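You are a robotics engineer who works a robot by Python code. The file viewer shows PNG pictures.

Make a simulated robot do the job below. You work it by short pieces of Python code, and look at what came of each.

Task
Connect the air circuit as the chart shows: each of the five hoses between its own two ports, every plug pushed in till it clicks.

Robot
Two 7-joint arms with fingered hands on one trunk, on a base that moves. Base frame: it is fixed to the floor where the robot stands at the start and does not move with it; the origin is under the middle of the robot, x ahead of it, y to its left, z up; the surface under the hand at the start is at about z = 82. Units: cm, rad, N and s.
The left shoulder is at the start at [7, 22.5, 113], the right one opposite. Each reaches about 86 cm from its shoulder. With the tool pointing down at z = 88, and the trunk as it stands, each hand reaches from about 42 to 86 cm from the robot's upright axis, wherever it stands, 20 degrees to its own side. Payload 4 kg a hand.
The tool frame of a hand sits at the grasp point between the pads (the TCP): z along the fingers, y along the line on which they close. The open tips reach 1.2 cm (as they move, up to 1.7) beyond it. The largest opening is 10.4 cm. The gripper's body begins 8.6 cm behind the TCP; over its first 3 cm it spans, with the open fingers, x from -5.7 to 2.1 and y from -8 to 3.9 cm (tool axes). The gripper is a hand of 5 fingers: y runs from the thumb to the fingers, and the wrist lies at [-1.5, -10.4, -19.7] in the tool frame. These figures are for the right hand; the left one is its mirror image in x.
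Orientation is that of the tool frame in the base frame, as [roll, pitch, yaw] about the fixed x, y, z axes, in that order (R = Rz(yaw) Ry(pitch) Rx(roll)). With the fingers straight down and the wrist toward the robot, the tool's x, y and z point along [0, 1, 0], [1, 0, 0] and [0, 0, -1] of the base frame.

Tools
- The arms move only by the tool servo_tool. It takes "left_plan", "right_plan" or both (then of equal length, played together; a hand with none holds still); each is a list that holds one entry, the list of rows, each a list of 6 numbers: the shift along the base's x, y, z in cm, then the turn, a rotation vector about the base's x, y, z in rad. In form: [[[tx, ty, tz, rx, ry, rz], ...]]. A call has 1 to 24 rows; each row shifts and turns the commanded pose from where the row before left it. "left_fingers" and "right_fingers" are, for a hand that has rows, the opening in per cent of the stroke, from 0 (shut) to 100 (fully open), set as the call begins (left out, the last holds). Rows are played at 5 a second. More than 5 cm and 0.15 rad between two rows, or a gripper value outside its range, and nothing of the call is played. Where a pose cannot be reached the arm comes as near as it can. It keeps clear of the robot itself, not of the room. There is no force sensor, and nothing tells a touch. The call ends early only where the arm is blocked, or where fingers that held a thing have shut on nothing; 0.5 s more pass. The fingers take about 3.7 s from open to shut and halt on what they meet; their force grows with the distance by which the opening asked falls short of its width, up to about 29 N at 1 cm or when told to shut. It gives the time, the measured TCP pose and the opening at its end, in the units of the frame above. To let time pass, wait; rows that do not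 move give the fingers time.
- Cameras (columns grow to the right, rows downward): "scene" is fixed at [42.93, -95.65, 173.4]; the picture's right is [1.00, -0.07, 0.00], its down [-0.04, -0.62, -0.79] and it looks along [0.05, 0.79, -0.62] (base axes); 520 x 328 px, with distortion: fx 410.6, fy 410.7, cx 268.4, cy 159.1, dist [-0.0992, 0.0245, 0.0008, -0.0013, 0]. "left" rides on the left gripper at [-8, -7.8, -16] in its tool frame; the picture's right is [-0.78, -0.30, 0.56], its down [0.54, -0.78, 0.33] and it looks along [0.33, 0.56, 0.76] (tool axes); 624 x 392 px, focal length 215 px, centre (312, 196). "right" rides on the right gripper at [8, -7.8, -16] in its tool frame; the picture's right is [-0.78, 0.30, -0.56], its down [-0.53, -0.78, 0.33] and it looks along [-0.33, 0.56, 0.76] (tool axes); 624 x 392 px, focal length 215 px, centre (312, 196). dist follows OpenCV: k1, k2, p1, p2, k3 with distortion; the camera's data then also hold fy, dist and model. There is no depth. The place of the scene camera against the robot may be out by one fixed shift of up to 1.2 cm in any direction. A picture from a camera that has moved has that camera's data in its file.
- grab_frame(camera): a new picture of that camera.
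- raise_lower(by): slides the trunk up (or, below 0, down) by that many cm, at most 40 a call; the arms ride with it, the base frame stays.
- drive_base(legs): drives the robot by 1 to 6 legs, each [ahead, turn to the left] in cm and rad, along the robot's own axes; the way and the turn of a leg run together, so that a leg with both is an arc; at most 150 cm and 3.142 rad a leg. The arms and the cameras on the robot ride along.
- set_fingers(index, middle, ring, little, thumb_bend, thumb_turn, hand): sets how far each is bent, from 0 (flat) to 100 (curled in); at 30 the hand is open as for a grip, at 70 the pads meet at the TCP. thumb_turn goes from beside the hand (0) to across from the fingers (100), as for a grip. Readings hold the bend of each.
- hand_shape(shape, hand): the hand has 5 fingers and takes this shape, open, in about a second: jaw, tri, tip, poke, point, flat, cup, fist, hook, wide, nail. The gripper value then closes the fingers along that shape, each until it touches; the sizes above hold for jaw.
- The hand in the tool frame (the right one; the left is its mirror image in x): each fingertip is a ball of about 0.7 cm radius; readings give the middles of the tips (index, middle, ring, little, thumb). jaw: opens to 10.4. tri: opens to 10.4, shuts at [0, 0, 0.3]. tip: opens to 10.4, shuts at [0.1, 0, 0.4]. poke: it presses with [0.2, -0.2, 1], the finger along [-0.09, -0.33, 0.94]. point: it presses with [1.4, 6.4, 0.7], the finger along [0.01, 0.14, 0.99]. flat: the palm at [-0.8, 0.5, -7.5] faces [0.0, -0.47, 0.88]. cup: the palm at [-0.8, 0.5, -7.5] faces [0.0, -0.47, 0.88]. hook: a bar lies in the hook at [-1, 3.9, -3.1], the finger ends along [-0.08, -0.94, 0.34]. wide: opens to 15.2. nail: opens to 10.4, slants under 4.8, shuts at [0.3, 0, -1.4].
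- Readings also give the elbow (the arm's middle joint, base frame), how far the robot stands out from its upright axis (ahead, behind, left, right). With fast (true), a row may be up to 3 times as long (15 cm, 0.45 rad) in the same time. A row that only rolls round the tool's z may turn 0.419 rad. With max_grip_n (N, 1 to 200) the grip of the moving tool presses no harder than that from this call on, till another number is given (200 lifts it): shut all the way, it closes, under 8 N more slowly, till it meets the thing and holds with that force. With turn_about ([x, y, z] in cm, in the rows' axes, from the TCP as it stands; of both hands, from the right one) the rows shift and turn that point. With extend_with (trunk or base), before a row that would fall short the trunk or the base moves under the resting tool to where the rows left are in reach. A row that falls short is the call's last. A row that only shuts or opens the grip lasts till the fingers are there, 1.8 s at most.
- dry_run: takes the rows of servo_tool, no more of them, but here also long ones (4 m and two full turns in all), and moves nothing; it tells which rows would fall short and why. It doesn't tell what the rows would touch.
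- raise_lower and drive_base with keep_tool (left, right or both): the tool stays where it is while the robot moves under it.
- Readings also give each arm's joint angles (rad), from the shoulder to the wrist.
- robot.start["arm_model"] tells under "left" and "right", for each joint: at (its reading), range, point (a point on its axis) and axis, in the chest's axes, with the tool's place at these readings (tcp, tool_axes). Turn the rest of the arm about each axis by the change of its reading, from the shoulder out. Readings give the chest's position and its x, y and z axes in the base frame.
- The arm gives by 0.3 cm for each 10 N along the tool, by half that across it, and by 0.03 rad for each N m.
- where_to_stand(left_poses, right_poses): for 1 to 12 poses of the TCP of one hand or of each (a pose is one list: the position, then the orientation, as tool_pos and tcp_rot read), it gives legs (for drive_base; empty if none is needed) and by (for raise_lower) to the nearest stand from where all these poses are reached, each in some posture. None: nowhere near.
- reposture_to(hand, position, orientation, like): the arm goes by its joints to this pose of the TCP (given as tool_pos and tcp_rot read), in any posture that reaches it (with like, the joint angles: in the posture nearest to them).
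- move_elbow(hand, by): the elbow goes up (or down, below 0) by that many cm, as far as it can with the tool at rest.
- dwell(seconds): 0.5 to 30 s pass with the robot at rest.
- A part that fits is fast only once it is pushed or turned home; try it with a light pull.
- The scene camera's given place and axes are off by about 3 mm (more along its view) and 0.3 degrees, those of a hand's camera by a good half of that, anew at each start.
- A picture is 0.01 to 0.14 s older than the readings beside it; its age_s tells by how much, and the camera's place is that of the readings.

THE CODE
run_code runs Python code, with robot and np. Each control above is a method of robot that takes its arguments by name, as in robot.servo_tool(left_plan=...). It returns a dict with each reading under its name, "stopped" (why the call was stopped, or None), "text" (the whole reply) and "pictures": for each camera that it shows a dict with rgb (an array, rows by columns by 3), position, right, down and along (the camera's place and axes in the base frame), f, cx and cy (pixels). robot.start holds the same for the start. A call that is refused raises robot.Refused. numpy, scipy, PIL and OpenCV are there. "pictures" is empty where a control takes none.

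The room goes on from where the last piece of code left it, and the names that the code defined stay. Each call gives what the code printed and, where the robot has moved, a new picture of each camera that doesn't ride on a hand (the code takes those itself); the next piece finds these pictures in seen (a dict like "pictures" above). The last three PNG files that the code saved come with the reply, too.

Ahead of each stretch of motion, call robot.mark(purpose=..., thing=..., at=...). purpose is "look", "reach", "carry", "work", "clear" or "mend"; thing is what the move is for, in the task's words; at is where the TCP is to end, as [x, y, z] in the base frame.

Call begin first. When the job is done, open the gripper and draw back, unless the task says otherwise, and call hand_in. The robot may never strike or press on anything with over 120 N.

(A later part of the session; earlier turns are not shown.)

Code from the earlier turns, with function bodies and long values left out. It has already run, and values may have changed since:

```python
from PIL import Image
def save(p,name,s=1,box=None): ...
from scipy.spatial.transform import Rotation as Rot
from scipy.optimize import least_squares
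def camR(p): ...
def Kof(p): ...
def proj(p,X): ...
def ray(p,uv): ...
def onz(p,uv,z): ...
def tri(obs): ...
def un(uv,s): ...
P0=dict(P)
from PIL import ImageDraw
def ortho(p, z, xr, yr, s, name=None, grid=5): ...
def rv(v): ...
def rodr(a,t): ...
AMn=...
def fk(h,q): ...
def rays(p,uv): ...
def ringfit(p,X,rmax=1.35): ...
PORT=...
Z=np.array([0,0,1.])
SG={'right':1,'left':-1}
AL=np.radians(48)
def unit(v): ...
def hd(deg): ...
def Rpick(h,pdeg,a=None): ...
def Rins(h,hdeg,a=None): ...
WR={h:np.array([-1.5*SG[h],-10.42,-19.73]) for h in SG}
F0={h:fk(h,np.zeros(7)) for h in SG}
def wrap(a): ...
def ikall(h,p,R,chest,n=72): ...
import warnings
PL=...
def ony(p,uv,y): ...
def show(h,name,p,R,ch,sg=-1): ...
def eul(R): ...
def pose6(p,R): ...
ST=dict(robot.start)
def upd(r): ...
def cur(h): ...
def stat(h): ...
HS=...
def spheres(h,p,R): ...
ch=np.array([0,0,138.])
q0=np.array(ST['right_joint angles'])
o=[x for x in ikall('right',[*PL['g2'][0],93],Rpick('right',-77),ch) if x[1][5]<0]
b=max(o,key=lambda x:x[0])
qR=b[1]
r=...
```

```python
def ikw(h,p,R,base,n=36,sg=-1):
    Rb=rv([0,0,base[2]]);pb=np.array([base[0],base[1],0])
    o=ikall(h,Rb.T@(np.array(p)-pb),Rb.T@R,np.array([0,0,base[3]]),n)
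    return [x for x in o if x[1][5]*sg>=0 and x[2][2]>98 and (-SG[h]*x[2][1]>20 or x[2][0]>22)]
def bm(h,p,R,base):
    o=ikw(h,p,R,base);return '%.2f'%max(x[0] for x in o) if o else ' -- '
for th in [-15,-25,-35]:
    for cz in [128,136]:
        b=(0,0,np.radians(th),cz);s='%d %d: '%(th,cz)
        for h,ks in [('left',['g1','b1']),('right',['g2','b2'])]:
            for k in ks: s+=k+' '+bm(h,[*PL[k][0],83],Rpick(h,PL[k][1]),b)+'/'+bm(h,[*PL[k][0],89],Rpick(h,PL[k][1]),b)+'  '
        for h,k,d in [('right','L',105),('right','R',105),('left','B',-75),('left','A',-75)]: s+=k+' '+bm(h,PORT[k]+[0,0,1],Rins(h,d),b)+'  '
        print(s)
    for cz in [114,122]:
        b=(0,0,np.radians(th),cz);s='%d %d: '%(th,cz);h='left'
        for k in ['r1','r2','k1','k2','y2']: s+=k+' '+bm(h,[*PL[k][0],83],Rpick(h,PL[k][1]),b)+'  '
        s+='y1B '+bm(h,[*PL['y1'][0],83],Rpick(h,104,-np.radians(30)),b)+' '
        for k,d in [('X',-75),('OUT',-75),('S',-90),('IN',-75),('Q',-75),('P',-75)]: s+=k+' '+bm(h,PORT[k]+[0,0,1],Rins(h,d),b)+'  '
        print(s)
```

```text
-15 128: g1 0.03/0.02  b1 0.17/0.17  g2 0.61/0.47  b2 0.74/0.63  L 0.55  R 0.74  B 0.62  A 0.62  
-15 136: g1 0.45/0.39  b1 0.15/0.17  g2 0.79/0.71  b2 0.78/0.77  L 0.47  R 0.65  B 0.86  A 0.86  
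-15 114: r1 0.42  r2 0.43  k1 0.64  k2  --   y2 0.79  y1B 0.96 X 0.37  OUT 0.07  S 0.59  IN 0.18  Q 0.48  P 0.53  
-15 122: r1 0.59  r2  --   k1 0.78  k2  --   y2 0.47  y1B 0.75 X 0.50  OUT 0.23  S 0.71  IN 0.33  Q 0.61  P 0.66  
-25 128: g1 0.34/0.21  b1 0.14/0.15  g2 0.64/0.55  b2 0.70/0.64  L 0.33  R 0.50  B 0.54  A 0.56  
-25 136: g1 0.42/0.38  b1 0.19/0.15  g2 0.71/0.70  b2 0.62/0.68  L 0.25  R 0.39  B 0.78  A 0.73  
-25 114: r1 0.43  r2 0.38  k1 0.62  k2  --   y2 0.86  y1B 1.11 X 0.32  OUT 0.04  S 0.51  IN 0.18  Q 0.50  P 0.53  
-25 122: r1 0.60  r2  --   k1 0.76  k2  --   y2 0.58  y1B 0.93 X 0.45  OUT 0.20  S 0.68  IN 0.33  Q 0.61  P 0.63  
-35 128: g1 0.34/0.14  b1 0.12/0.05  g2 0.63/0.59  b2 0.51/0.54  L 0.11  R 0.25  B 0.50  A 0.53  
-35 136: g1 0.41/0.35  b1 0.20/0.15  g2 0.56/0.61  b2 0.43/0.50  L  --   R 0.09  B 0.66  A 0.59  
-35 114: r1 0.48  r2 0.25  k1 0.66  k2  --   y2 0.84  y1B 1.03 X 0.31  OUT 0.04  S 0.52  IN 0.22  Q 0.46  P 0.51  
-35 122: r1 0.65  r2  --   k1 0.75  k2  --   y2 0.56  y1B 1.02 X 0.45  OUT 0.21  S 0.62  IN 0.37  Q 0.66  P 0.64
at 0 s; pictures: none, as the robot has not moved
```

```python
from scipy.spatial.transform import Slerp
from scipy.interpolate import CubicSpline
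def dense(wps,blend=True):
    # polyline of poses with rounded corners -> dense samples
    P_=np.array([w[0] for w in wps],float);Rs=Rot.from_matrix(np.array([w[1] for w in wps]))
    L=[max(np.linalg.norm(P_[i+1]-P_[i])/4,(Rs[i+1]*Rs[i].inv()).magnitude()/0.13,1e-3) for i in range(len(wps)-1)]
    T=np.r_[0,np.cumsum(L)];t=np.linspace(0,T[-1],400)
    p=np.c_[[np.interp(t,T,P_[:,i]) for i in range(3)]].T;q=Slerp(T,Rs)(t).as_quat()
    for i in range(1,len(q)):
        if q[i]@q[i-1]<0:q[i]*=-1
    if blend and len(wps)>2:
        k=int(min(min(L)*0.6,1.5)/T[-1]*400)
        if k>0:
            def sm(a):
                e=np.r_[2*a[0]-a[k:0:-1],a,2*a[-1]-a[-2:-k-2:-1]];return np.c_[[np.convolve(e[:,i],np.ones(2*k+1)/(2*k+1),'valid') for i in range(a.shape[1])]].T
            p=sm(p);q=sm(q)
    return t/T[-1],p,Rot.from_quat(q),T[-1]
def prof(n):
    v=np.ones(n)
    if n>=4: v[0]=.5;v[-1]=.35;v[-2]=.75
    return np.r_[0,np.cumsum(v)]/v.sum()
def rows_of(D,n):
    t,p,R,_=D;s=np.clip(prof(n),0,1);pp=np.c_[[np.interp(s,t,p[:,i]) for i in range(3)]].T;RR=Slerp(t,R)(s)
    return [[float(x) for x in np.r_[pp[i+1]-pp[i],(RR[i+1]*RR[i].inv()).as_rotvec()]] for i in range(n)]
def go(left=None,right=None,dry=False,speed=1.,nmin=2,**kw):
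    D={h:dense([cur(h)]+list(w)) for h,w in [('left',left),('right',right)] if w}
    n=max(nmin,int(np.ceil(max(d[3] for d in D.values())/speed+1.4)));rows={h:rows_of(d,n) for h,d in D.items()}
    if dry:
        if n>24: rows={h:rows_of(d,24) for h,d in D.items()}
        r=robot.dry_run(**{h+'_plan':[x] for h,x in rows.items()});print(n,r['text']);return r
    nc=int(np.ceil(n/24));m=int(np.ceil(n/nc))
    for i in range(0,n,m):
        r=upd(robot.servo_tool(**{h+'_plan':[x[i:i+m]] for h,x in rows.items()},**(kw if i==0 else {k:v for k,v in kw.items() if k=='extend_with'})))
        if r.get('stopped'): print(r['text'][:600]);break
    for h,w in [('left',left),('right',right)]:
        if w:
            p,R=cur(h);print(h,'err',p-w[-1][0],Rot.from_matrix(R@w[-1][1].T).as_rotvec().round(3).tolist());stat(h)
    return r
robot.mark(purpose='reach',thing='green hose plugs',at=[41.1,-27.7,83.3])
r=upd(robot.raise_lower(by=27,keep_tool='left'));print(r['text'])
r=upd(robot.hand_shape(shape='tip',hand='right'))
r=upd(robot.hand_shape(shape='tip',hand='left'));print(r['text'])
go(left=[([*PL['g1'][0],92],Rpick('left',95))],dry=True)
go(right=[([*PL['g2'][0],92],Rpick('right',-77))],dry=True)
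```

```text
time_s: 4.4
left_tool_pos: [40.37, 45.89, 109.25]
left_tcp_rot: [-3.14, 0.001, 1.57]
left_gripper_width: 10.35
left_shape: jaw
left_bend: [30.0, 30.0, 30.0, 30.0, 30.0, 97.0]
left_fingertips: [[-0.59, 5.77, 0.37], [1.15, 5.86, 0.44], [2.86, 5.98, -0.04], [4.28, 5.67, -1.85], [-0.07, -5.93, 0.2]]
left_joint angles: [-0.433, 0.871, 0.555, 2.094, 0.958, -1.232, 0.093]
left_elbow: [-0.09, 48.5, 120.55]
right_tool_pos: [43.62, 6.02, 136.98]
right_tcp_rot: [3.141, 0.001, 1.569]
right_gripper_width: 10.34
right_shape: jaw
right_bend: [30.0, 30.0, 30.0, 30.0, 30.0, 97.0]
right_fingertips: [[0.6, 5.76, 0.33], [-1.07, 5.9, 0.47], [-2.86, 5.85, -0.02], [-4.38, 5.68, -1.88], [-0.07, -5.92, 0.22]]
right_joint angles: [1.946, 0.162, -1.384, 1.869, -1.789, 1.78, -1.484]
right_elbow: [37.7, -26.11, 152.31]
trunk travel left (down, up): [-89.5, 4.5]
robot x, y, heading: [-0.16, -0.19, 0.001]
stands out: [51.3, 27.0, 55.7, 32.0]
chest position: [-0.12, 0.01, 139.98]
chest axes: [[1.0, 0.0, -0.0001], [0.0, 1.0, -0.0002], [0.0001, 0.0002, 1.0]]
time_s: 6.3
left_tool_pos: [40.38, 45.89, 109.28]
left_tcp_rot: [-3.141, 0.001, 1.57]
left_gripper_width: 10.29
left_shape: tip
left_bend: [31.0, 92.0, 92.0, 92.0, 30.0, 97.0]
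left_fingertips: [[-0.07, 5.83, 0.31], [0.87, -0.33, -4.65], [2.59, -0.66, -5.06], [3.69, -0.88, -5.62], [-0.07, -5.93, 0.2]]
left_joint angles: [-0.433, 0.873, 0.557, 2.096, 0.96, -1.234, 0.094]
left_elbow: [0.15, 48.4, 120.81]
right_tool_pos: [43.63, 6.02, 137.03]
right_tcp_rot: [3.141, 0.001, 1.569]
right_gripper_width: 9.79
right_shape: tip
right_bend: [31.0, 93.0, 95.0, 96.0, 30.0, 97.0]
right_fingertips: [[0.08, 5.77, 0.27], [-0.82, -0.38, -4.77], [-2.57, -0.7, -5.46], [-3.69, -0.85, -6.1], [-0.01, -5.96, 0.19]]
right_joint angles: [1.948, 0.162, -1.384, 1.869, -1.787, 1.78, -1.484]
right_elbow: [37.54, -25.63, 151.99]
trunk travel left (down, up): [-89.5, 4.5]
robot x, y, heading: [-0.16, -0.19, 0.001]
stands out: [50.4, 27.0, 55.7, 32.0]
chest position: [-0.12, 0.02, 139.98]
chest axes: [[1.0, 0.0, -0.0001], [0.0, 1.0, -0.0002], [0.0001, 0.0002, 1.0]]
11 every row is in reach
left fingertips at the last pose, as now bent (base frame): [[37.8, 17.5, 91.8], [32.0, 14.0, 95.9], [31.5, 14.5, 97.5], [31.3, 15.0, 98.7], [26.2, 16.5, 91.9]]
16 right hand would fall short: row 16 (row 16: joint 3, 5 at its end (1 is at the shoulder); short by 1.5 cm and 0.017 rad; another posture of the arm reaches the last pose; with extend_with the robot looks for a place from which the rows are in reach)
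right fingertips at the last pose, as now bent (base frame): [[46.9, -26.5, 92.0], [40.2, -24.9, 95.9], [40.0, -25.5, 97.7], [40.0, -25.8, 99.0], [35.4, -29.2, 92.0]]
at 6 s; pictures: scene
```

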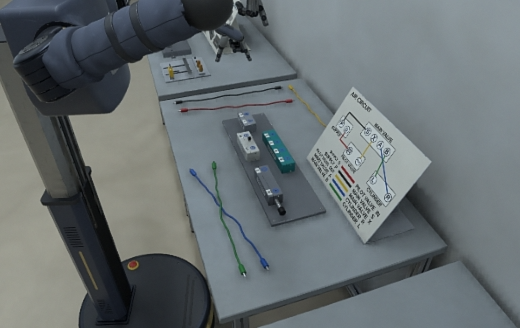

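```python
PICS=[]
def snap(c,keep=True):
    r=upd(robot.grab_frame(camera=c));p=dict(r['pictures'][c]);p['cam']=c;p['st']=dict(ST);p['id']=len(PICS)
    PICS.append(p);return p
for c in P0: P0[c]['cam']=c;P0[c]['st']=dict(robot.start);P0[c]['id']=len(PICS);PICS.append(P0[c])
S1=snap('scene');R1=snap('right');L1=snap('left')
print(robot.grab_frame(camera='left').keys())
acc=np.mean([robot.grab_frame(camera='scene')['pictures']['scene']['rgb'].astype(float) for i in range(3)],axis=0);S1['rgb']=acc.round().astype(np.uint8)
ortho(S1,83,(5,90),(-40,85),12,'a.png')
tp=[*PL['g2'][0],99];Rg=Rpick('right',-77)
o=[x for x in ikall('right',tp,Rg,np.array([0,0,140.])) if x[1][5]<0];b=max(o,key=lambda x:x[0]);print(b)
r=upd(robot.reposture_to(hand='right',position=tp,orientation=[float(x) for x in eul(Rg)],like=[float(x) for x in b[1]]));print(r['text'])
R2=snap('right');save(R2,'b.png',2.5)
```

```text
dict_keys(['stopped', 'text', 'taken', 'pictures'])
(np.float64(0.37685450753899685), array([ 0.19,  0.75, -1.01,  2.14, -0.47, -1.63,  0.54]), array([ 12.73, -43.78, 115.34]), array([ 27.87, -16.74, 113.32]))
time_s: 15.0
left_tool_pos: [40.38, 45.88, 109.29]
left_tcp_rot: [-3.141, 0.001, 1.57]
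left_gripper_width: 10.38
left_shape: tip
left_bend: [30.0, 93.0, 95.0, 96.0, 30.0, 97.0]
left_fingertips: [[-0.11, 5.8, 0.22], [0.92, -0.44, -4.76], [2.59, -0.66, -5.55], [3.57, -0.8, -6.08], [0.07, -5.97, 0.19]]
left_joint angles: [-0.433, 0.873, 0.557, 2.094, 0.96, -1.234, 0.094]
left_elbow: [0.17, 48.35, 120.76]
right_tool_pos: [41.18, -27.66, 98.9]
right_tcp_rot: [-3.139, 0.84, 1.803]
right_gripper_width: 9.79
right_shape: tip
right_bend: [31.0, 93.0, 95.0, 96.0, 30.0, 97.0]
right_fingertips: [[0.08, 5.77, 0.27], [-0.82, -0.38, -4.77], [-2.57, -0.7, -5.46], [-3.69, -0.85, -6.1], [-0.01, -5.96, 0.19]]
right_joint angles: [0.154, 0.737, -0.969, 2.136, -0.482, -1.613, 0.517]
right_elbow: [11.93, -43.02, 114.86]
trunk travel left (down, up): [-89.5, 4.5]
robot x, y, heading: [-0.16, -0.19, 0.001]
stands out: [47.8, 27.0, 55.7, 51.1]
chest position: [-0.13, 0.0, 140.02]
chest axes: [[1.0, 0.0, 0.0], [0.0, 1.0, -0.0001], [0.0, 0.0001, 1.0]]
at 15 s; pictures: scene, a.png, b.png
```

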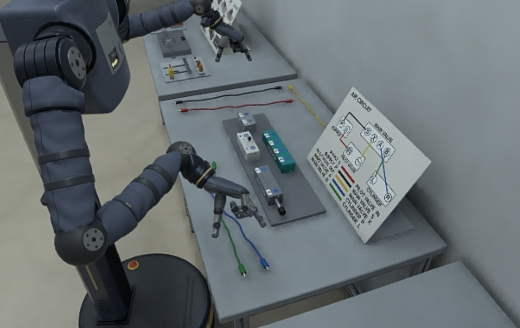

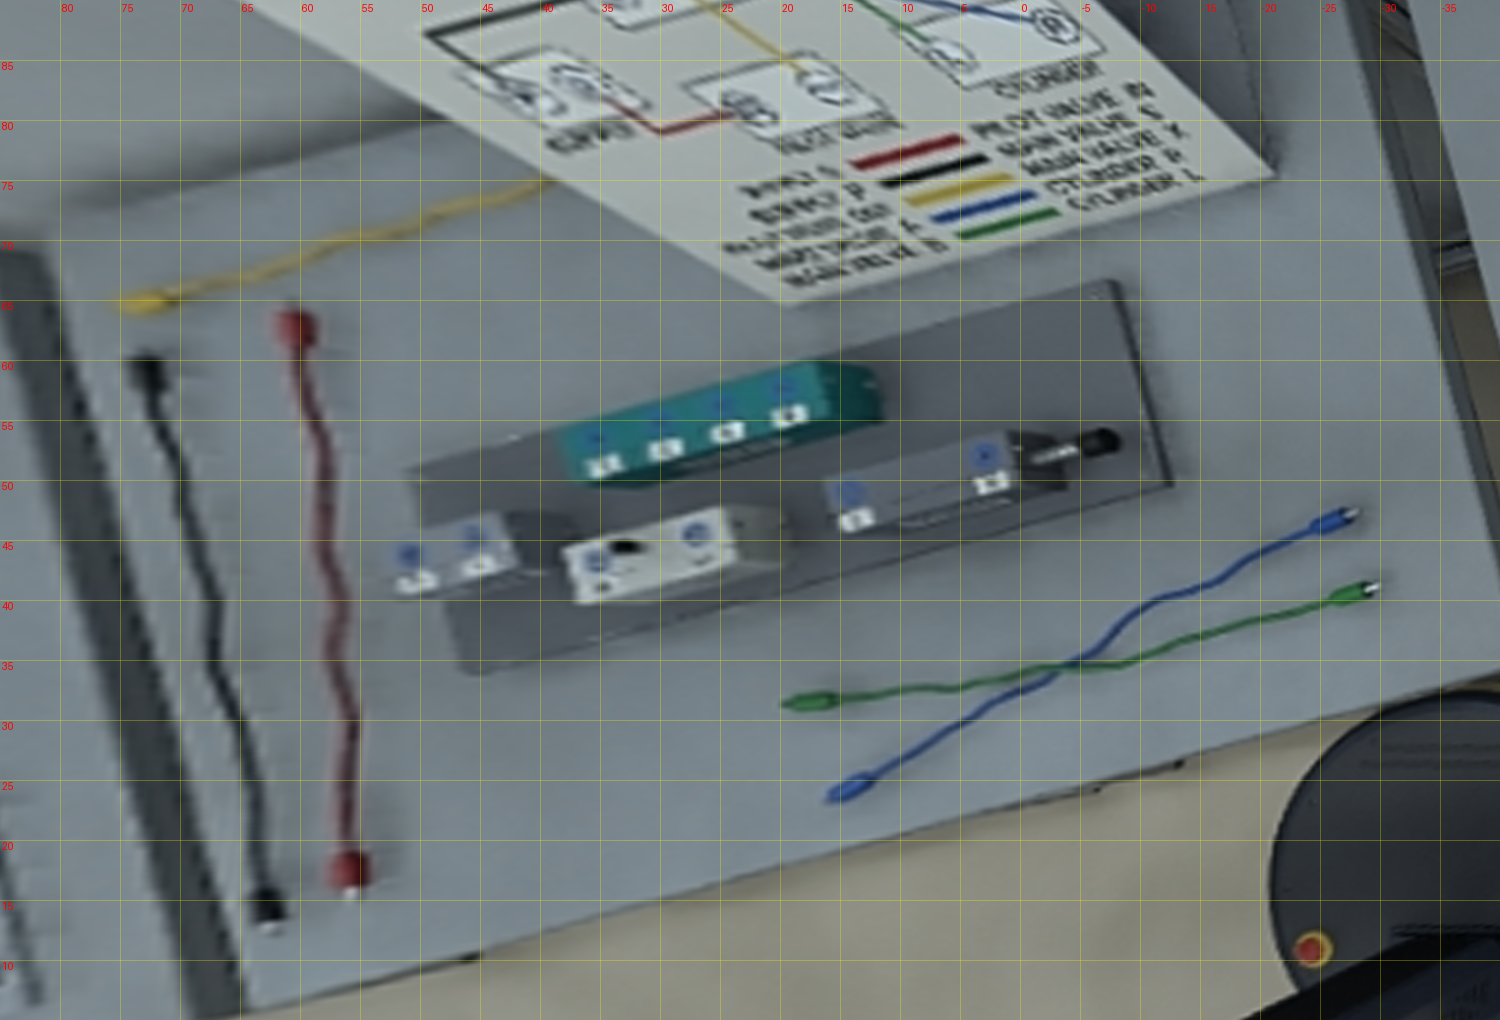

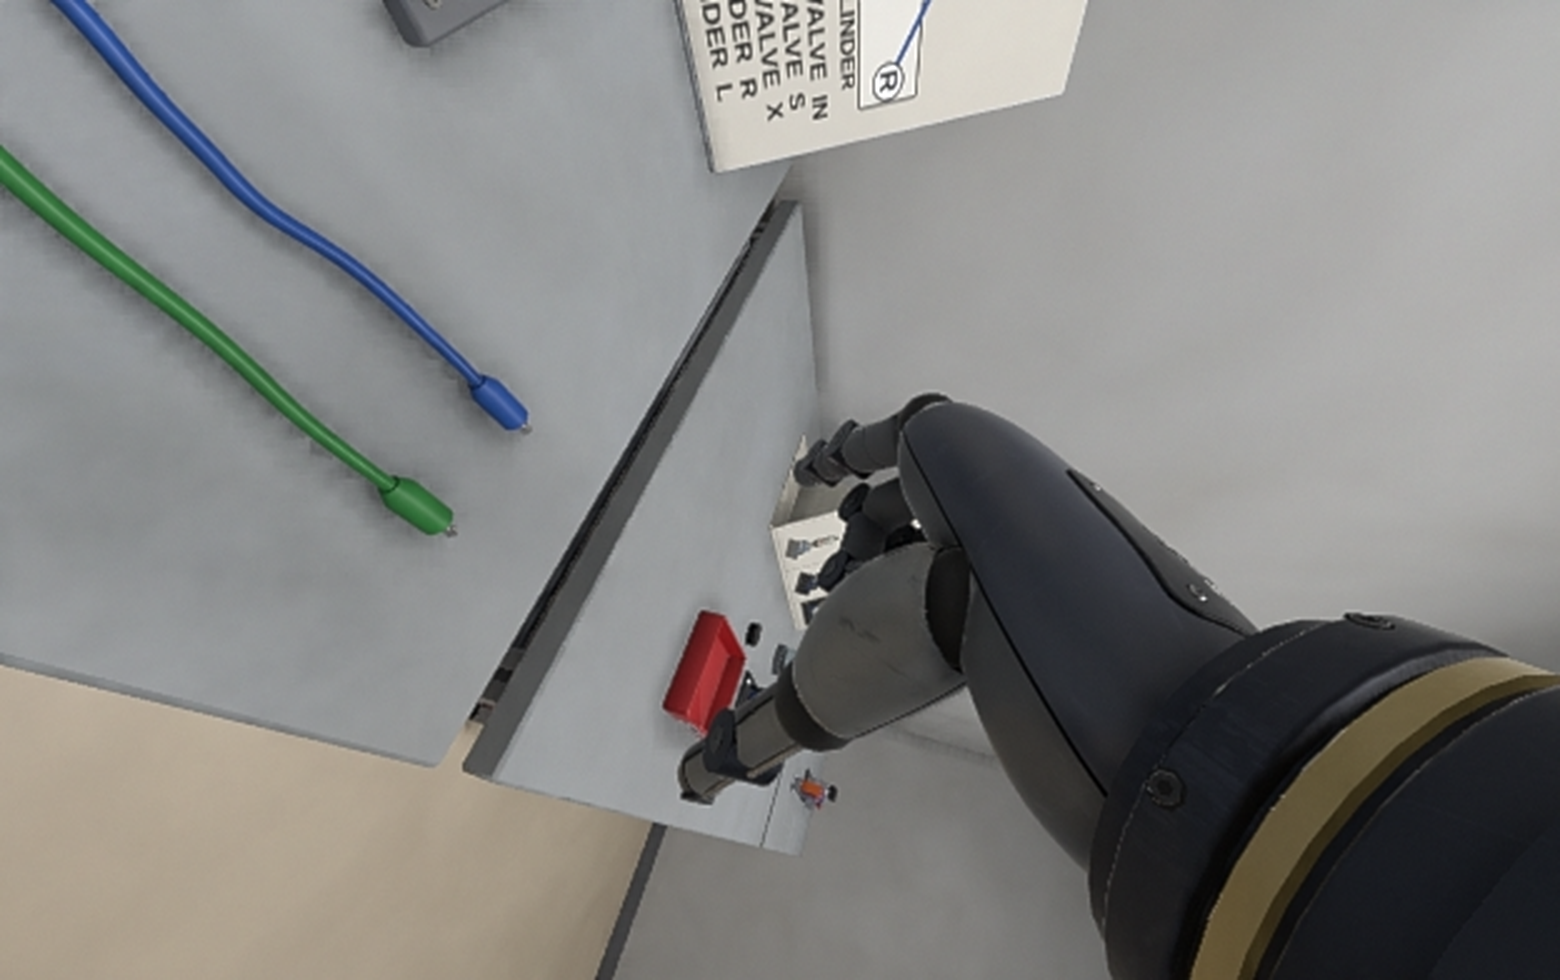

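```python
print(robot.grab_frame(camera='right')['text'])
robot.mark(purpose='reach',thing='green hose plugs',at=[32.1,16.9,83.3])
r=go(left=[([33,20,96],Rpick('left',95)),([*PL['g1'][0],88],Rpick('left',95))],right=[([*PL['g2'][0],88],Rpick('right',-77))],left_fingers=34,right_fingers=34)
R3=snap('right');L3=snap('left')
save(R3,'a.png',2.5);save(L3,'b.png',2.5);save(R2,'c.png',12,(135,140,225,225))
```

```text
taken
left err [-0.1  -0.12  0.09] [-0.003, -0.001, 0.003]
left t 20.2 p [32.   16.78 88.09] q [-0.16  0.15 -0.86  1.69 -1.01 -1.66  0.67] el [  3.  26. 108.] w 3.45 idx [0.03 2.54 0.43] th [ 0.03 -2.5   0.31] chest [-0.13, -0.03, 140.01]
right err [-0.02  0.16  0.  ] [0.006, -0.001, -0.007]
right t 20.2 p [ 41.08 -27.54  88.  ] q [ 0.11  0.63 -1.04  1.78 -0.61 -1.4   0.72] el [ 11. -41. 112.] w 3.42 idx [-0.03  2.39  0.41] th [ 0.02 -2.58  0.25] chest [-0.13, -0.03, 140.01]
at 20 s; pictures: scene, a.png, b.png, c.png
```

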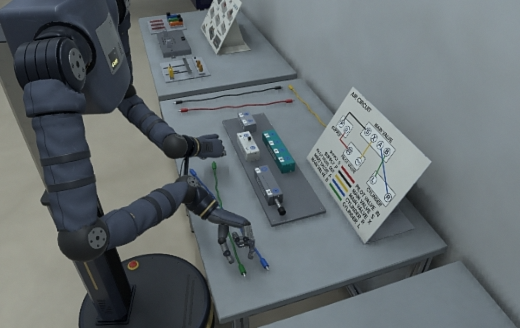

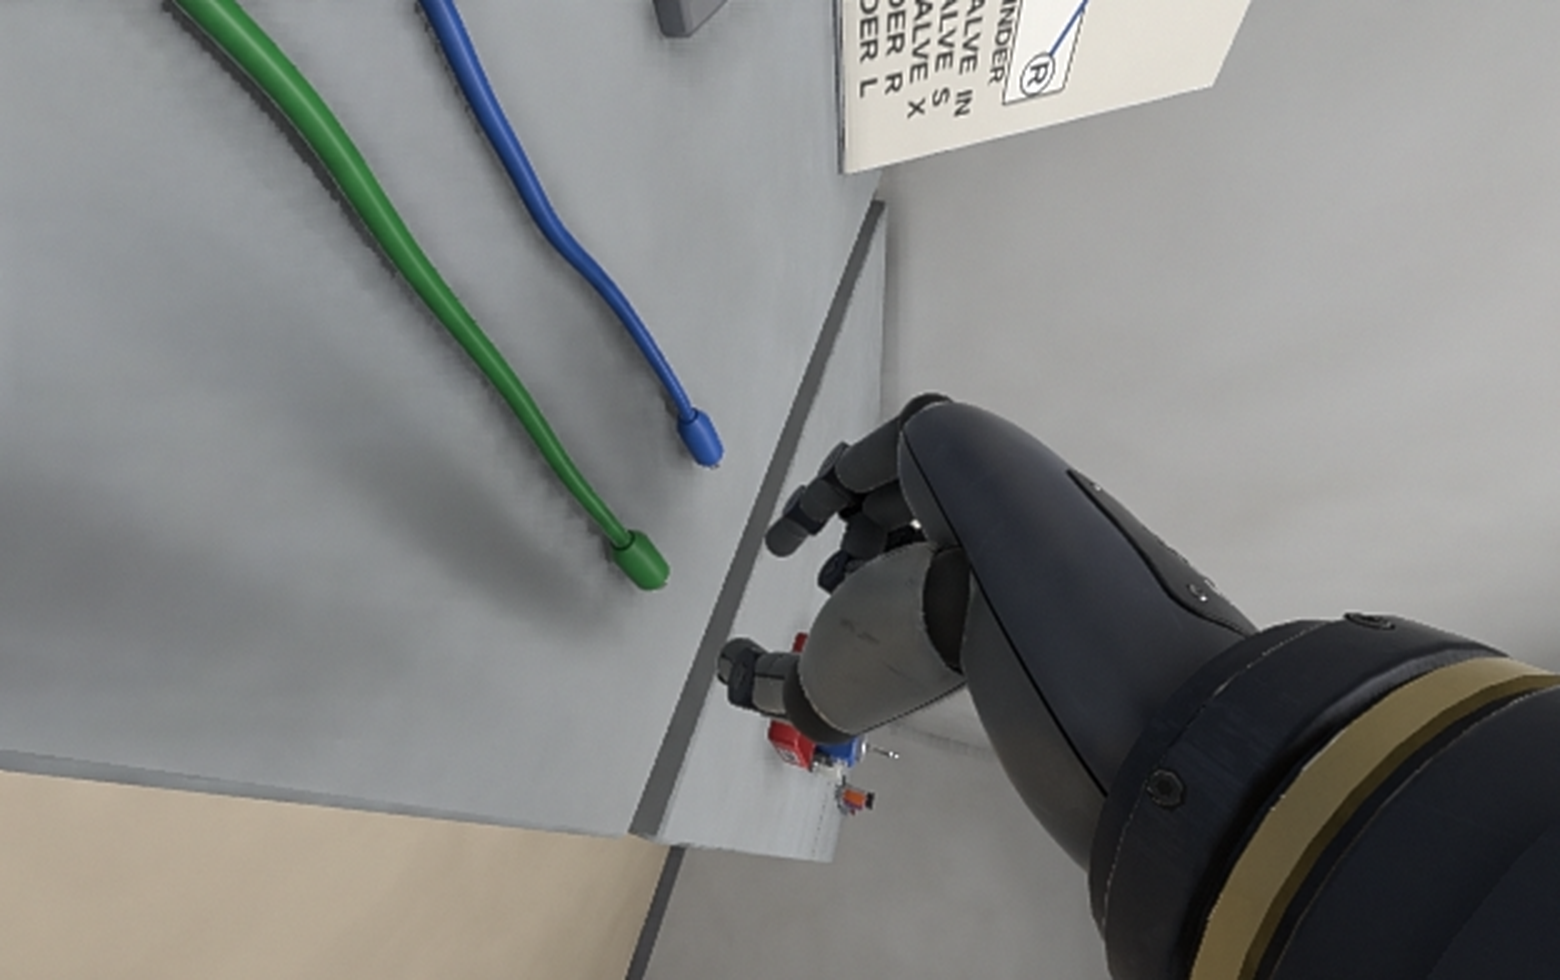

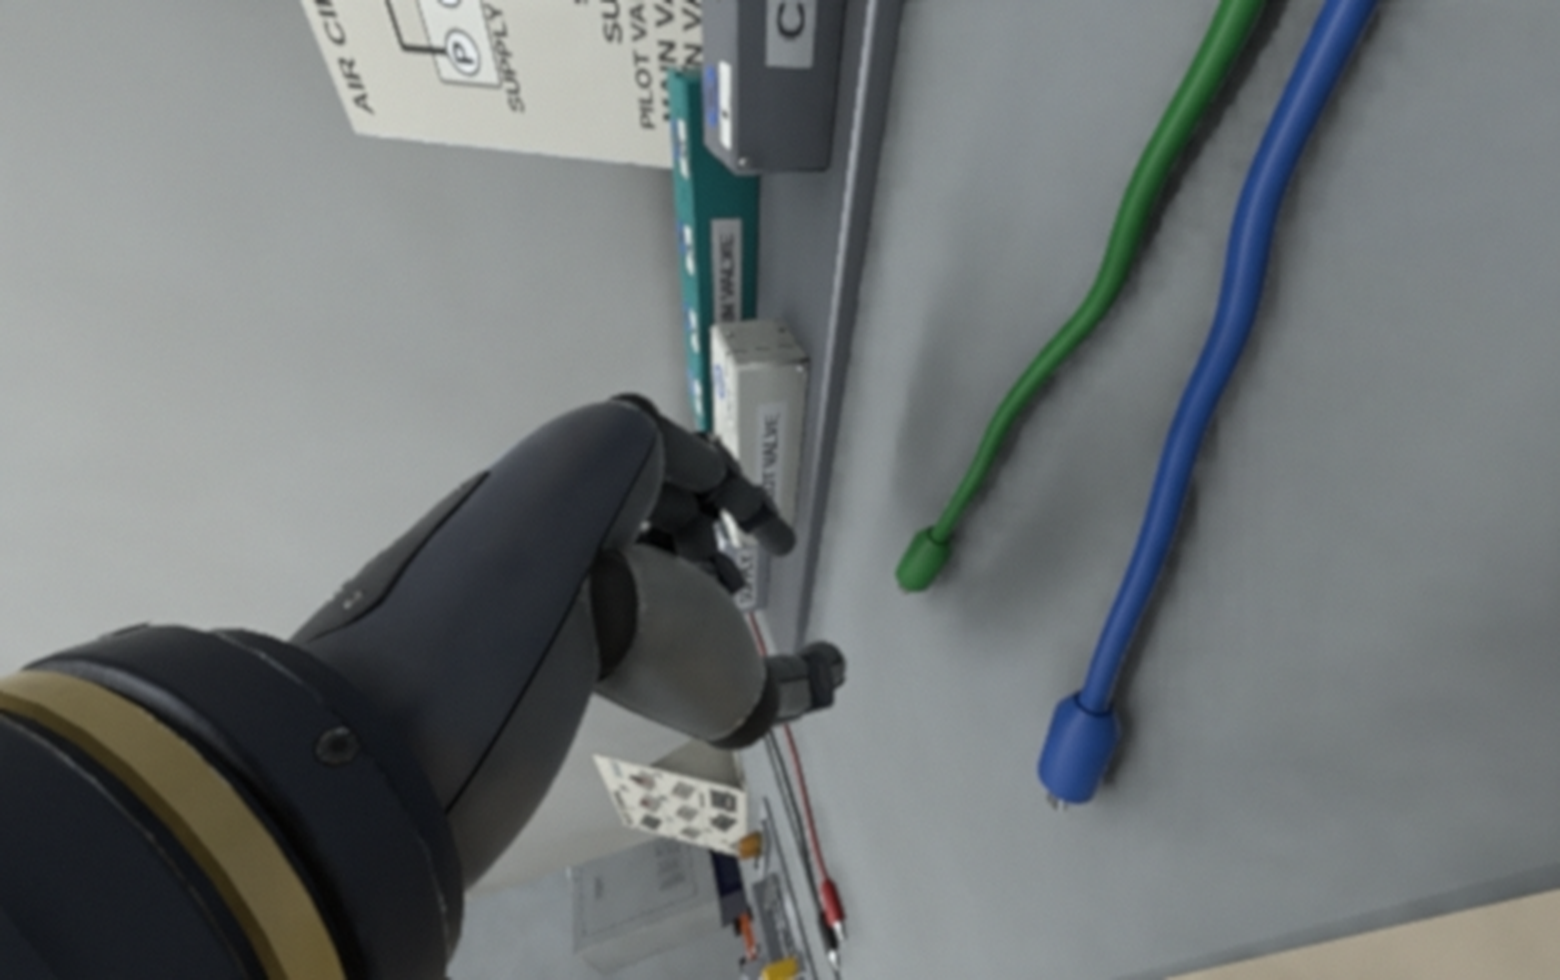

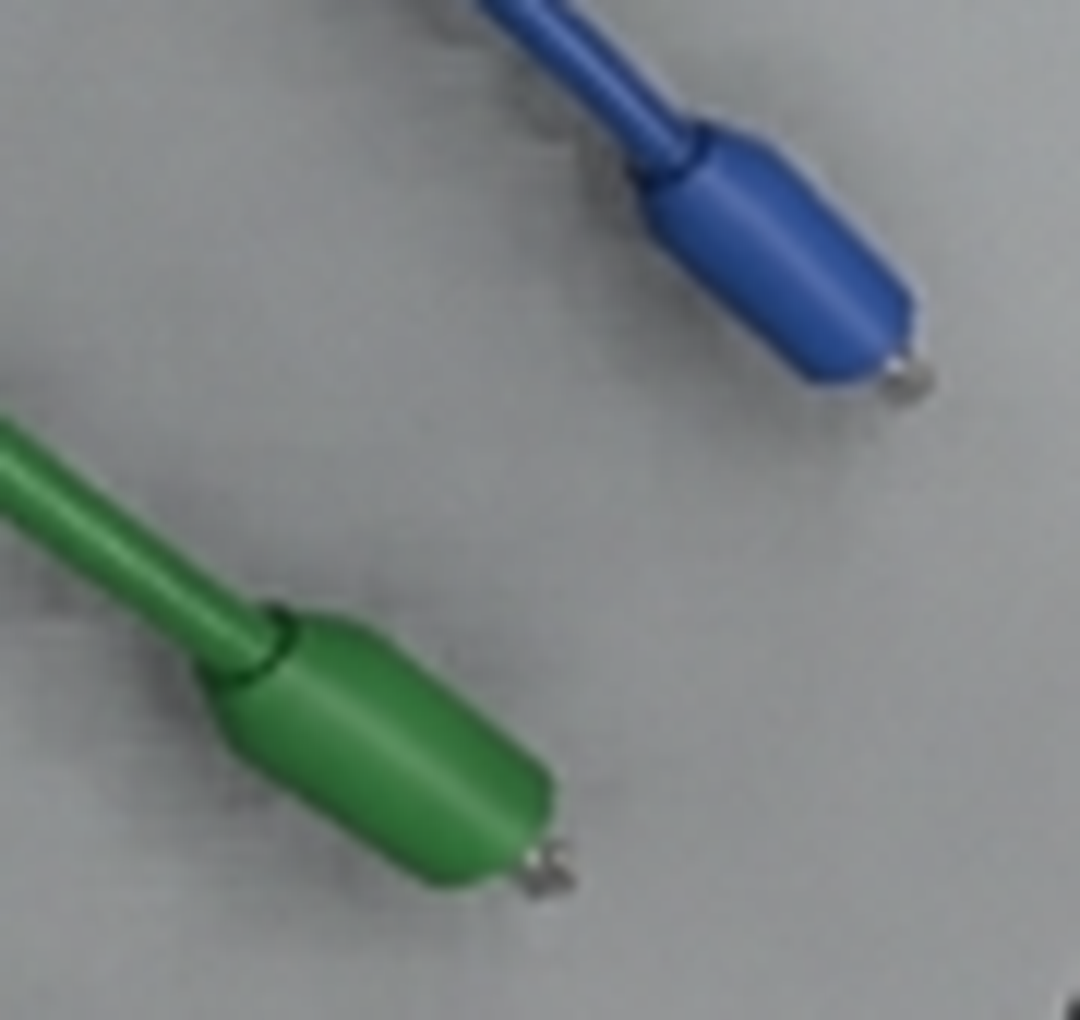

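```python
from scipy.ndimage import map_coordinates
from scipy.spatial import ConvexHull
SH=[0.70,2.3,3.0,0.42];PIN=1.2
def basis(d):
    a=unit(np.cross(d,[0.31,0.47,0.83]));return a,np.cross(d,a)
TH=np.linspace(0,2*np.pi,48,endpoint=False)
def circ(c,d,r):
    a,b=basis(d);return c+r*(np.cos(TH)[:,None]*a+np.sin(TH)[:,None]*b)
def body(F,d,sh=None):
    sh=SH if sh is None else sh
    return np.r_[circ(F,d,sh[0]),circ(F-sh[1]*d,d,sh[0]),circ(F-sh[2]*d,d,sh[3])]
def like(c,col):
    r,g,b=c[...,0],c[...,1],c[...,2];s=r+g+b+15
    return {'g':(g-np.maximum(r,b))/s*3,'b':(b-np.maximum(r,g))/s*3,'r':(r-np.maximum(g,b))/s*3,'y':(np.minimum(r,g)-b)/s*3,'k':(75-s/3)/60}[col]
def edges(p,F,d,col,w=3.,occ=None,dark=0):
    uv=proj(p,body(F,d));hv=uv[ConvexHull(uv).vertices];hv=np.r_[hv,hv[:1]]
    L=np.r_[0,np.cumsum(np.linalg.norm(np.diff(hv,axis=0),axis=1))];out=[];img=p['rgb'].astype(float);H,W=img.shape[:2]
    rear=proj(p,F-(SH[2]+.25)*d)[0];sc=np.linalg.norm(proj(p,circ(F-SH[2]*d,d,1))-proj(p,F-SH[2]*d),axis=1).max()
    for s in np.arange(0,L[-1],1.):
        i=min(np.searchsorted(L,s,'right')-1,len(hv)-2);t=unit(hv[i+1]-hv[i]);x=hv[i]+t*(s-L[i]);n=np.array([t[1],-t[0]])
        if np.linalg.norm(x-rear)<0.5*sc: continue
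        if occ is not None and occ(x): continue
        o=np.arange(-w,w+.01,.25);X=x+o[:,None]*n
        if X.min()<0 or X[:,0].max()>W-1 or X[:,1].max()>H-1: continue
        c=np.c_[[map_coordinates(img[...,k],[X[:,1],X[:,0]],order=1) for k in range(3)]].T
        ci=c[:4].mean(0);co=c[-4:].mean(0)
        if like(ci,col)<0.25 or like(co,col)>0.18 or co.mean()<dark: continue
        f=(c-co)@(ci-co)/((ci-co)@(ci-co));j=np.where((f[:-1]>=.5)&(f[1:]<.5))[0]
        if len(j)!=1: continue
        j=j[0];e=o[j]+.25*(f[j]-.5)/(f[j]-f[j+1]);out.append(np.r_[x+e*n,n])
    return np.array(out).reshape(-1,4)
def sdist(p,F,d,E,sh=None):
    uv=proj(p,body(F,d,sh));eq=ConvexHull(uv).equations
    return (E[:,:2]@eq[:,:2].T+eq[:,2]).max(1)
def overlay(p,F,d,E=None,half=None,size=480,extra=None):
    c=proj(p,F-0.8*d)[0];sc=p['f']/((F-p['position'])@p['along']);half=int(half or max(12,3.4*sc))
    u0,v0=int(c[0])-half,int(c[1])-half;s=size/(2*half)
    im=Image.fromarray(p['rgb']).crop((u0,v0,u0+2*half,v0+2*half)).resize((size,size),Image.BICUBIC);dr=ImageDraw.Draw(im)
    T=lambda uv:[tuple(x) for x in (np.atleast_2d(uv)+.5-[u0,v0])*s]
    for pts in [body(F,d),np.r_[circ(F,d,.25),circ(F+PIN*d,d,.25)]]:
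        uv=proj(p,pts);hv=uv[ConvexHull(uv).vertices];dr.line(T(np.r_[hv,hv[:1]]),fill=(255,0,255))
    if E is not None:
        for x,y in T(E[:,:2]): dr.ellipse([x-1,y-1,x+1,y+1],fill='yellow')
    for pts in extra or []:
        uv=proj(p,pts);dr.line(T(np.r_[uv,uv[:1]]),fill=(0,255,255))
    return im
def sheet(ims,name,nc=3):
    w,h=ims[0].size;nr=(len(ims)+nc-1)//nc;S=Image.new('RGB',(w*min(nc,len(ims)),h*nr))
    for i,im in enumerate(ims): S.paste(im,(i%nc*w,i//nc*h))
    S.save(name)
def lsq(f,x0,**k):
    x0=np.array(x0,float);s=least_squares(lambda u:f(x0+u-1),np.ones(len(x0)),diff_step=1e-4,**k);s.x=x0+s.x-1;return s
def fit_table(ps,xy,deg,col,z=82.9,zs=1.,tilt=0.003):
    par=lambda x:(x[:3]+1.2*unit(hd(np.degrees(x[3]))+x[4]*Z),unit(hd(np.degrees(x[3]))+x[4]*Z))
    x=np.array([*xy,z,np.radians(deg),0]);x0=x.copy()
    for w in [5,4,3,3]:
        Es=[edges(p,*par(x),col,w) for p in ps]
        s=lsq(lambda x:np.r_[np.concatenate([sdist(p,*par(x),E) for p,E in zip(ps,Es)]),(x[2]-z)/zs,x[4]/tilt,(x[:2]-x0[:2])/3],x,loss='soft_l1',f_scale=.5);x=s.x
    print(col,'c',x[:3],'deg',np.degrees(x[3]).round(1),'tilt',x[4].round(3),[(len(E),sdist(p,*par(x),E).mean().round(2).item(),sdist(p,*par(x),E).std().round(2).item()) for p,E in zip(ps,Es) if len(E)])
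    return x,[overlay(p,*par(x),E) for p,E in zip(ps,Es)]
xg2,i1=fit_table([P0['right'],R2,R3],PL['g2'][0],-77,'g')
xg1,i2=fit_table([P0['right'],R1,L3],PL['g1'][0],95,'g')
xb2,i3=fit_table([P0['right'],R2,R3],PL['b2'][0],-71,'b')
xb1,i4=fit_table([P0['right'],R1,L3],PL['b1'][0],122,'b')
sheet(i1+i2,'a.png');sheet(i3+i4,'b.png')
```

```text
g c [ 41.25 -27.85  82.73] deg -72.5 tilt 0.0 [(29, 0.17, 0.67), (66, 0.43, 0.79), (57, 0.44, 0.59)]
g c [32.07 16.99 82.55] deg 95.0 tilt 0.0 [(62, 0.26, 0.46), (36, 0.37, 0.54), (57, 0.59, 0.89)]
b c [ 47.31 -26.12  82.76] deg -68.0 tilt 0.0 [(26, 0.11, 0.78), (58, 0.31, 0.6), (52, 0.35, 0.48)]
b c [24.62 14.23 82.58] deg 123.4 tilt 0.0 [(48, 0.67, 0.7), (33, 0.47, 0.63), (70, 0.2, 0.35)]
at 20 s; pictures: a.png, b.png
```

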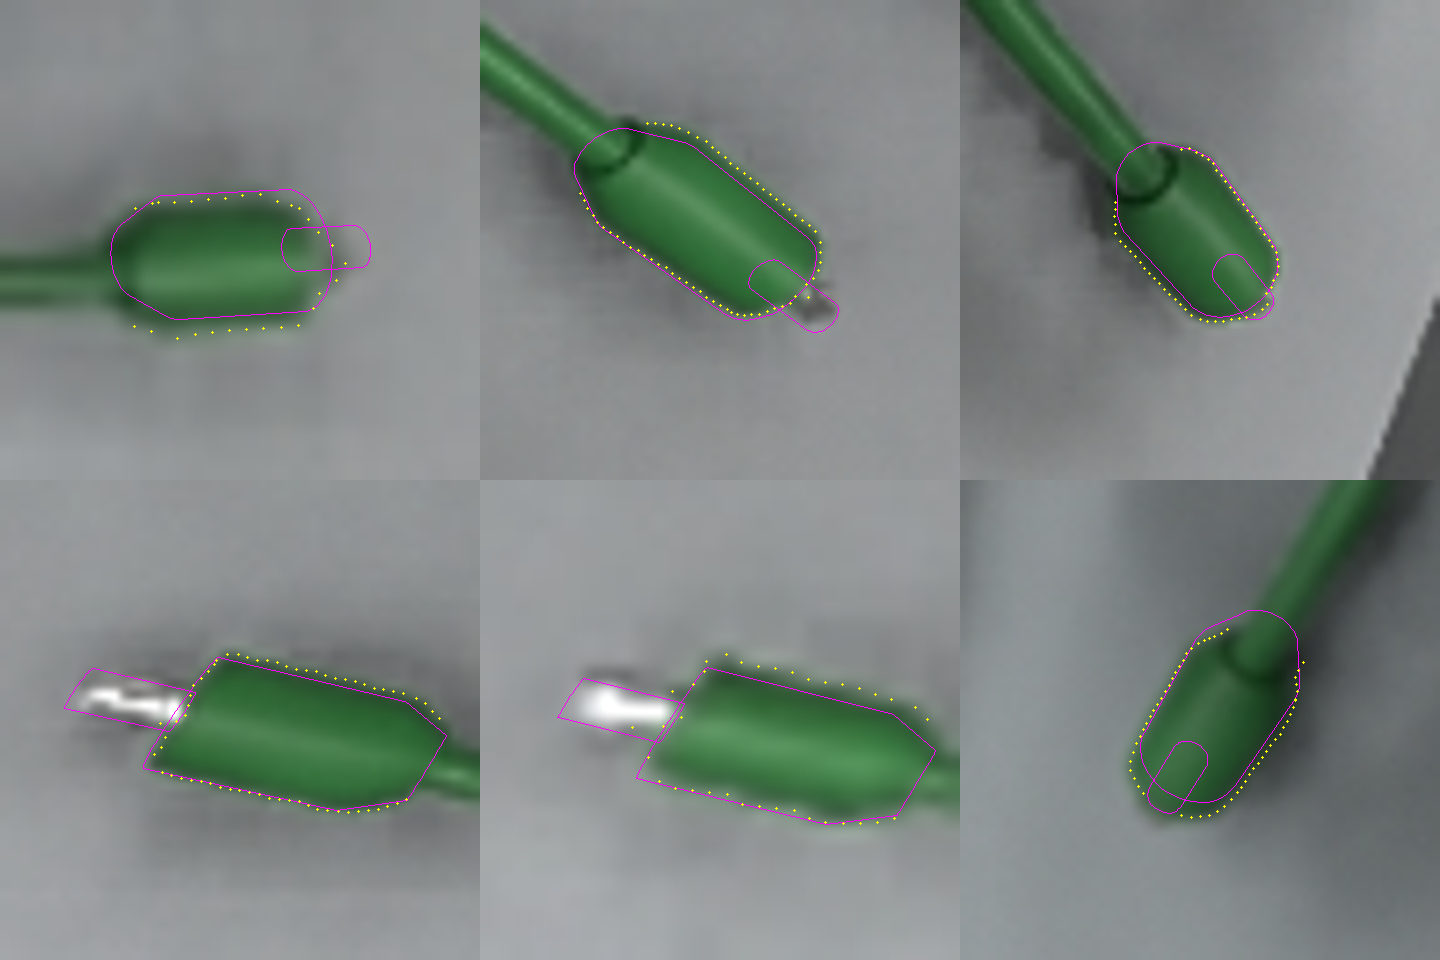

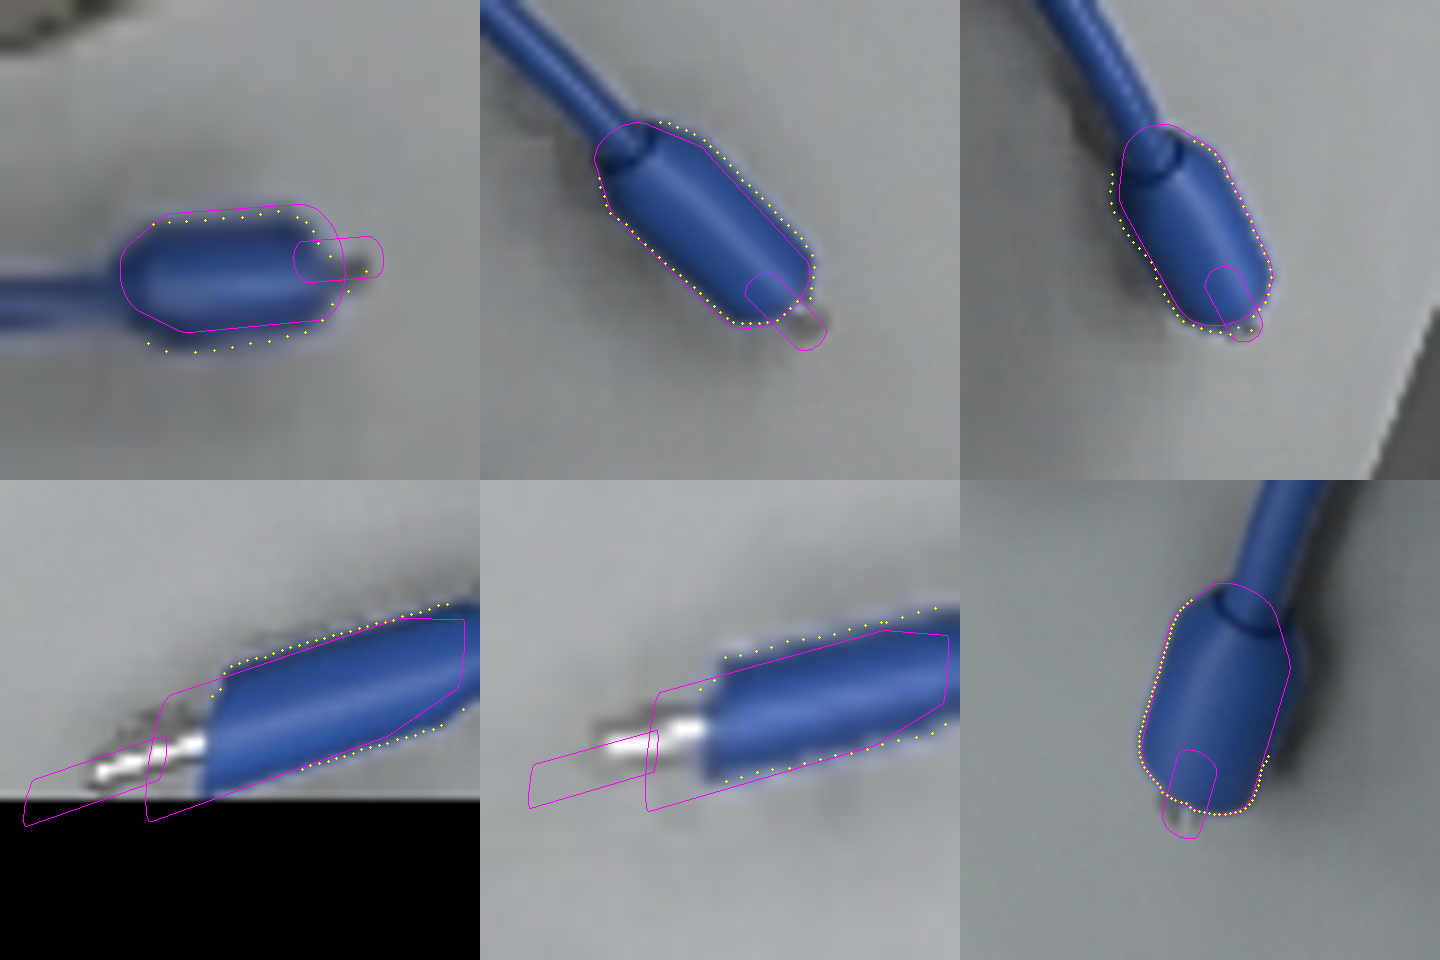

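```python
def toolpose(st,h): return np.array(st[h+'_tool_pos'],float),Rot.from_euler('xyz',st[h+'_tcp_rot']).as_matrix()
for p in PICS:
    if p['cam']=='scene': continue
    h=p['cam'];t,R=toolpose(p['st'],h);pf,Rf,_,_=fk(h,p['st'][h+'_joint angles'])
    print(p['id'],h,R.T@(p['position']-t),(Rot.from_matrix(camR(p)@R).as_rotvec()*1000).round(1),'fk',pf+p['st']['chest position']-t,(Rot.from_matrix(Rf@R.T).as_rotvec()*1000).round(1))
CAL={'left':np.zeros(8),'right':np.zeros(8),'scene':np.zeros(8)};NOI={}
def corr(p,c=None,n=None):
    c=CAL[p['cam']] if c is None else c;n=NOI.get(p['id'],np.zeros(6)) if n is None else n
    p=PICS[p['id']];M=camR(p);q=dict(p);q['position']=p['position']+M.T@(c[:3]+n[:3]);M2=rv(c[3:6]+n[3:6])@M
    q['right'],q['down'],q['along']=M2;q['cx']=p['cx']+c[6];q['cy']=p['cy']+c[7];return q
RO=[] # ring obs (pic id, port, uv)
def add_rings(p,names,qmax=0.12):
    global RO
    RO=[o for o in RO if o[0]!=p['id']];s=''
    for k in names:
        f=ringfit(corr(p),PORT[k])
        if f:
            s+=' %s %s q%.2f'%(k,(f[2]-PORT[k][:2]).round(2),f[1])
            if f[1]<qmax: RO.append((p['id'],k,f[0]))
            else: s+='(x)'
    print(p['id'],p['cam'],s)
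for p in [P0['left'],P0['right'],R1,L1]: add_rings(p,list(PORT))
TP={'g1':np.array([32.07,16.95,np.radians(95)]),'g2':np.array([41.25,-27.85,np.radians(-74)]),'b1':np.array([24.85,13.85,np.radians(122)]),'b2':np.array([47.3,-26.1,np.radians(-69)])};ZP=82.7
def tpose(k,v=None,z=None):
    v=TP[k] if v is None else v;d=hd(np.degrees(v[2]));return np.array([v[0],v[1],ZP if z is None else z])+1.2*d,d
TO=[(p['id'],k) for p,ks in [(P0['right'],['g1','g2','b1','b2']),(R1,['g1','b1']),(R2,['g2','b2']),(R3,['g2','b2']),(L3,['g1','b1'])] for k in ks]
BIAS={'left':0.2,'right':0.2}
def BA(its=2,shape=True):
    global ZP,SH
    for it in range(its):
        Es=[edges(corr(PICS[i]),*tpose(k),k[0],3.5) for i,k in TO]
        ids=sorted({o[0] for o in RO}|{o[0] for o in TO});pk=list(PORT);tk=sorted({k for i,k in TO})
        x0=np.r_[CAL['left'][:6],CAL['right'][:6],CAL['left'][6:],PORT['P'][2],ZP,SH,BIAS['left'],BIAS['right'],np.ravel([PORT[k][:2] for k in pk]),np.ravel([TP[k] for k in tk]),np.ravel([NOI.get(i,np.zeros(6)) for i in ids])]
        def unp(x):
            cal={'left':np.r_[x[:6],x[12:14]],'right':np.r_[x[6:12],x[12:14]]};o=22
            po={k:np.r_[x[o+2*i:o+2*i+2],x[14]] for i,k in enumerate(pk)};o+=2*len(pk)
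            tp={k:x[o+3*i:o+3*i+3] for i,k in enumerate(tk)};o+=3*len(tk)
            no={k:x[o+6*i:o+6*i+6] for i,k in enumerate(ids)};return cal,po,tp,no,x[15],x[16:20],{'left':x[20],'right':x[21]}
        def f(x,v=False):
            cal,po,tp,no,zp,sh,bi=unp(x);C={i:corr(PICS[i],cal[PICS[i]['cam']],no[i]) for i in ids};r=[]
            for i,k,uv in RO: r.append((proj(C[i],po[k])[0]-uv)/0.12)
            if v: print('ring rms px',np.sqrt(np.mean(np.concatenate(r)**2))*.12)
            for (i,k),E in zip(TO,Es):
                if len(E):
                    e=sdist(C[i],*tpose(k,tp[k],zp),E,sh)-bi[PICS[i]['cam']];r.append(e/0.9)
                    if v: print((i,k,len(E),round(float(np.sqrt(np.mean(e**2))),2)),end=' ')
            for h in cal: r+= [cal[h][:3]/0.17,cal[h][3:6]/0.003]
            r+=[(x[12:14]+.25)/.35,(x[20:22]-.1)/.3]
            for i in ids: r+=[no[i][:3]/0.04,no[i][3:]/0.0008]
            return np.concatenate(r)
        s=lsq(f,x0,loss='soft_l1',f_scale=2.,x_scale='jac',max_nfev=12);cal,po,tp,no,ZP,sh,bi=unp(s.x)
        CAL.update(cal);PORT.update(po);TP.update(tp);NOI.update(no);SH=list(sh);BIAS.update(bi)
    f(s.x,True);sd=np.sqrt(np.diag(np.linalg.pinv(s.jac.T@s.jac)))
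    for h,o in [('left',0),('right',6)]: print('\n',h,CAL[h][:3],CAL[h][3:6]*1000,CAL[h][6:],'sd',sd[o:o+3],sd[o+3:o+6]*1000,end='')
    print('\nzport',PORT['P'][2],sd[14],'ZP',ZP,sd[15],'SH',np.array(SH),BIAS)
    print({k:v[:2].round(2).tolist() for k,v in PORT.items()});print({k:[*v[:2].round(2).tolist(),round(float(np.degrees(v[2])),1)] for k,v in TP.items()})
BA(3)
ims=[overlay(corr(PICS[i]),*tpose(k),edges(corr(PICS[i]),*tpose(k),k[0]),size=380) for i,k in TO];sheet(ims,'a.png',4)
```

```text
1 left [ -7.86  -7.83 -16.05] [ 675.2  669.1 2506.6] fk [ 0.08 -0.06  0.03] [ 3.2  0.2 -0.7]
2 right [  8.03  -7.76 -16.11] [  673.2  -671.4 -2506.5] fk [ 0.07 -0.07  0.08] [1.  0.3 2.5]
4 right [  8.09  -7.62 -16.01] [  672.7  -670.9 -2505.8] fk [-0.11  0.05  0.06] [0.4 0.8 3.2]
5 left [ -7.89  -7.94 -16.06] [ 674.9  669.1 2506.7] fk [-0.17 -0.06  0.17] [ 1.9 -1.7 -0.8]
6 right [  7.84  -7.69 -16.19] [  672.8  -670.6 -2507.1] fk [-0.17 -0.15  0.14] [-0.1 -1.5 -3. ]
7 right [  7.93  -7.88 -16.13] [  674.1  -670.8 -2505.3] fk [-0.25 -0.1   0.09] [-1.1  2.3  1. ]
8 left [ -7.89  -7.9  -15.82] [ 675.1  673.  2502.9] fk [-0.14 -0.02 -0.05] [ 0.4  3.4 -3. ]
1 left  P [-0.17  0.  ] q0.01 Q [-0.14 -0.04] q0.01 S [-0.11  0.06] q0.06 X [-0.1   0.01] q0.04 A [-0.07 -0.03] q0.05 B [-0.04  0.03] q0.06 IN [-0.12 -0.02] q0.01 OUT [-0.09  0.04] q0.02 L [-0.06 -0.07] q0.04
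2 right  S [0.09 0.  ] q0.03 X [ 0.1 -0. ] q0.02 A [ 0.12 -0.01] q0.03 B [0.13 0.07] q0.02 IN [ 0.17 -0.04] q0.03 OUT [0.17 0.06] q0.02 L [0.17 0.04] q0.02 R [0.15 0.06] q0.03
4 right  P [ 0.18 -0.12] q0.02 Q [ 0.2  -0.13] q0.02 S [0.15 0.03] q0.05 X [0.18 0.03] q0.07 A [0.17 0.03] q0.04 B [0.2  0.12] q0.05 IN [ 0.22 -0.01] q0.03 OUT [0.23 0.08] q0.03 L [0.24 0.06] q0.05 R [0.23 0.09] q0.05
5 left  P [-0.18  0.  ] q0.01 Q [-0.15 -0.04] q0.01 S [-0.13  0.06] q0.05 X [-0.11  0.01] q0.04 A [-0.07 -0.03] q0.06 B [-0.05  0.02] q0.06 IN [-0.14 -0.02] q0.02 OUT [-0.1   0.03] q0.03 L [-0.08 -0.07] q0.03
ring rms px 0.02396776477509401
(2, 'g1', 65, 0.21) (2, 'g2', 29, 0.31) (2, 'b1', 72, 0.24) (2, 'b2', 28, 0.37) (4, 'g1', 36, 0.38) (4, 'b1', 43, 0.19) (6, 'g2', 68, 0.23) (6, 'b2', 59, 0.14) (7, 'g2', 59, 0.46) (7, 'b2', 54, 0.27) (8, 'g1', 63, 0.26) (8, 'b1', 99, 0.18) 
 left [ 0.   -0.05  0.13] [-0.02  1.07  0.83] [-0.27 -0.24] sd [0.1  0.12 0.11] [1.86 1.52 1.42]
 right [-0.02  0.02 -0.21] [-0.95  2.78  2.09] [-0.27 -0.24] sd [0.11 0.11 0.11] [1.52 1.66 1.55]
zport 87.39380325134042 0.1186293027560379 ZP 82.78775683109286 0.09162803215965708 SH [0.72 2.39 2.94 0.44] {'left': np.float64(0.1158154316431057), 'right': np.float64(0.24507136634380267)}
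{'P': [43.94, 43.1], 'Q': [45.27, 38.29], 'S': [53.15, 28.56], 'X': [54.47, 23.75], 'A': [55.8, 18.94], 'B': [57.12, 14.13], 'IN': [43.52, 28.48], 'OUT': [45.64, 20.79], 'L': [48.97, 8.76], 'R': [51.89, -1.81]}
{'g1': [31.9, 17.01, 94.6], 'g2': [40.99, -27.65, -71.4], 'b1': [24.73, 13.85, 120.3], 'b2': [47.07, -25.96, -66.5]}
at 20 s; pictures: a.png
```

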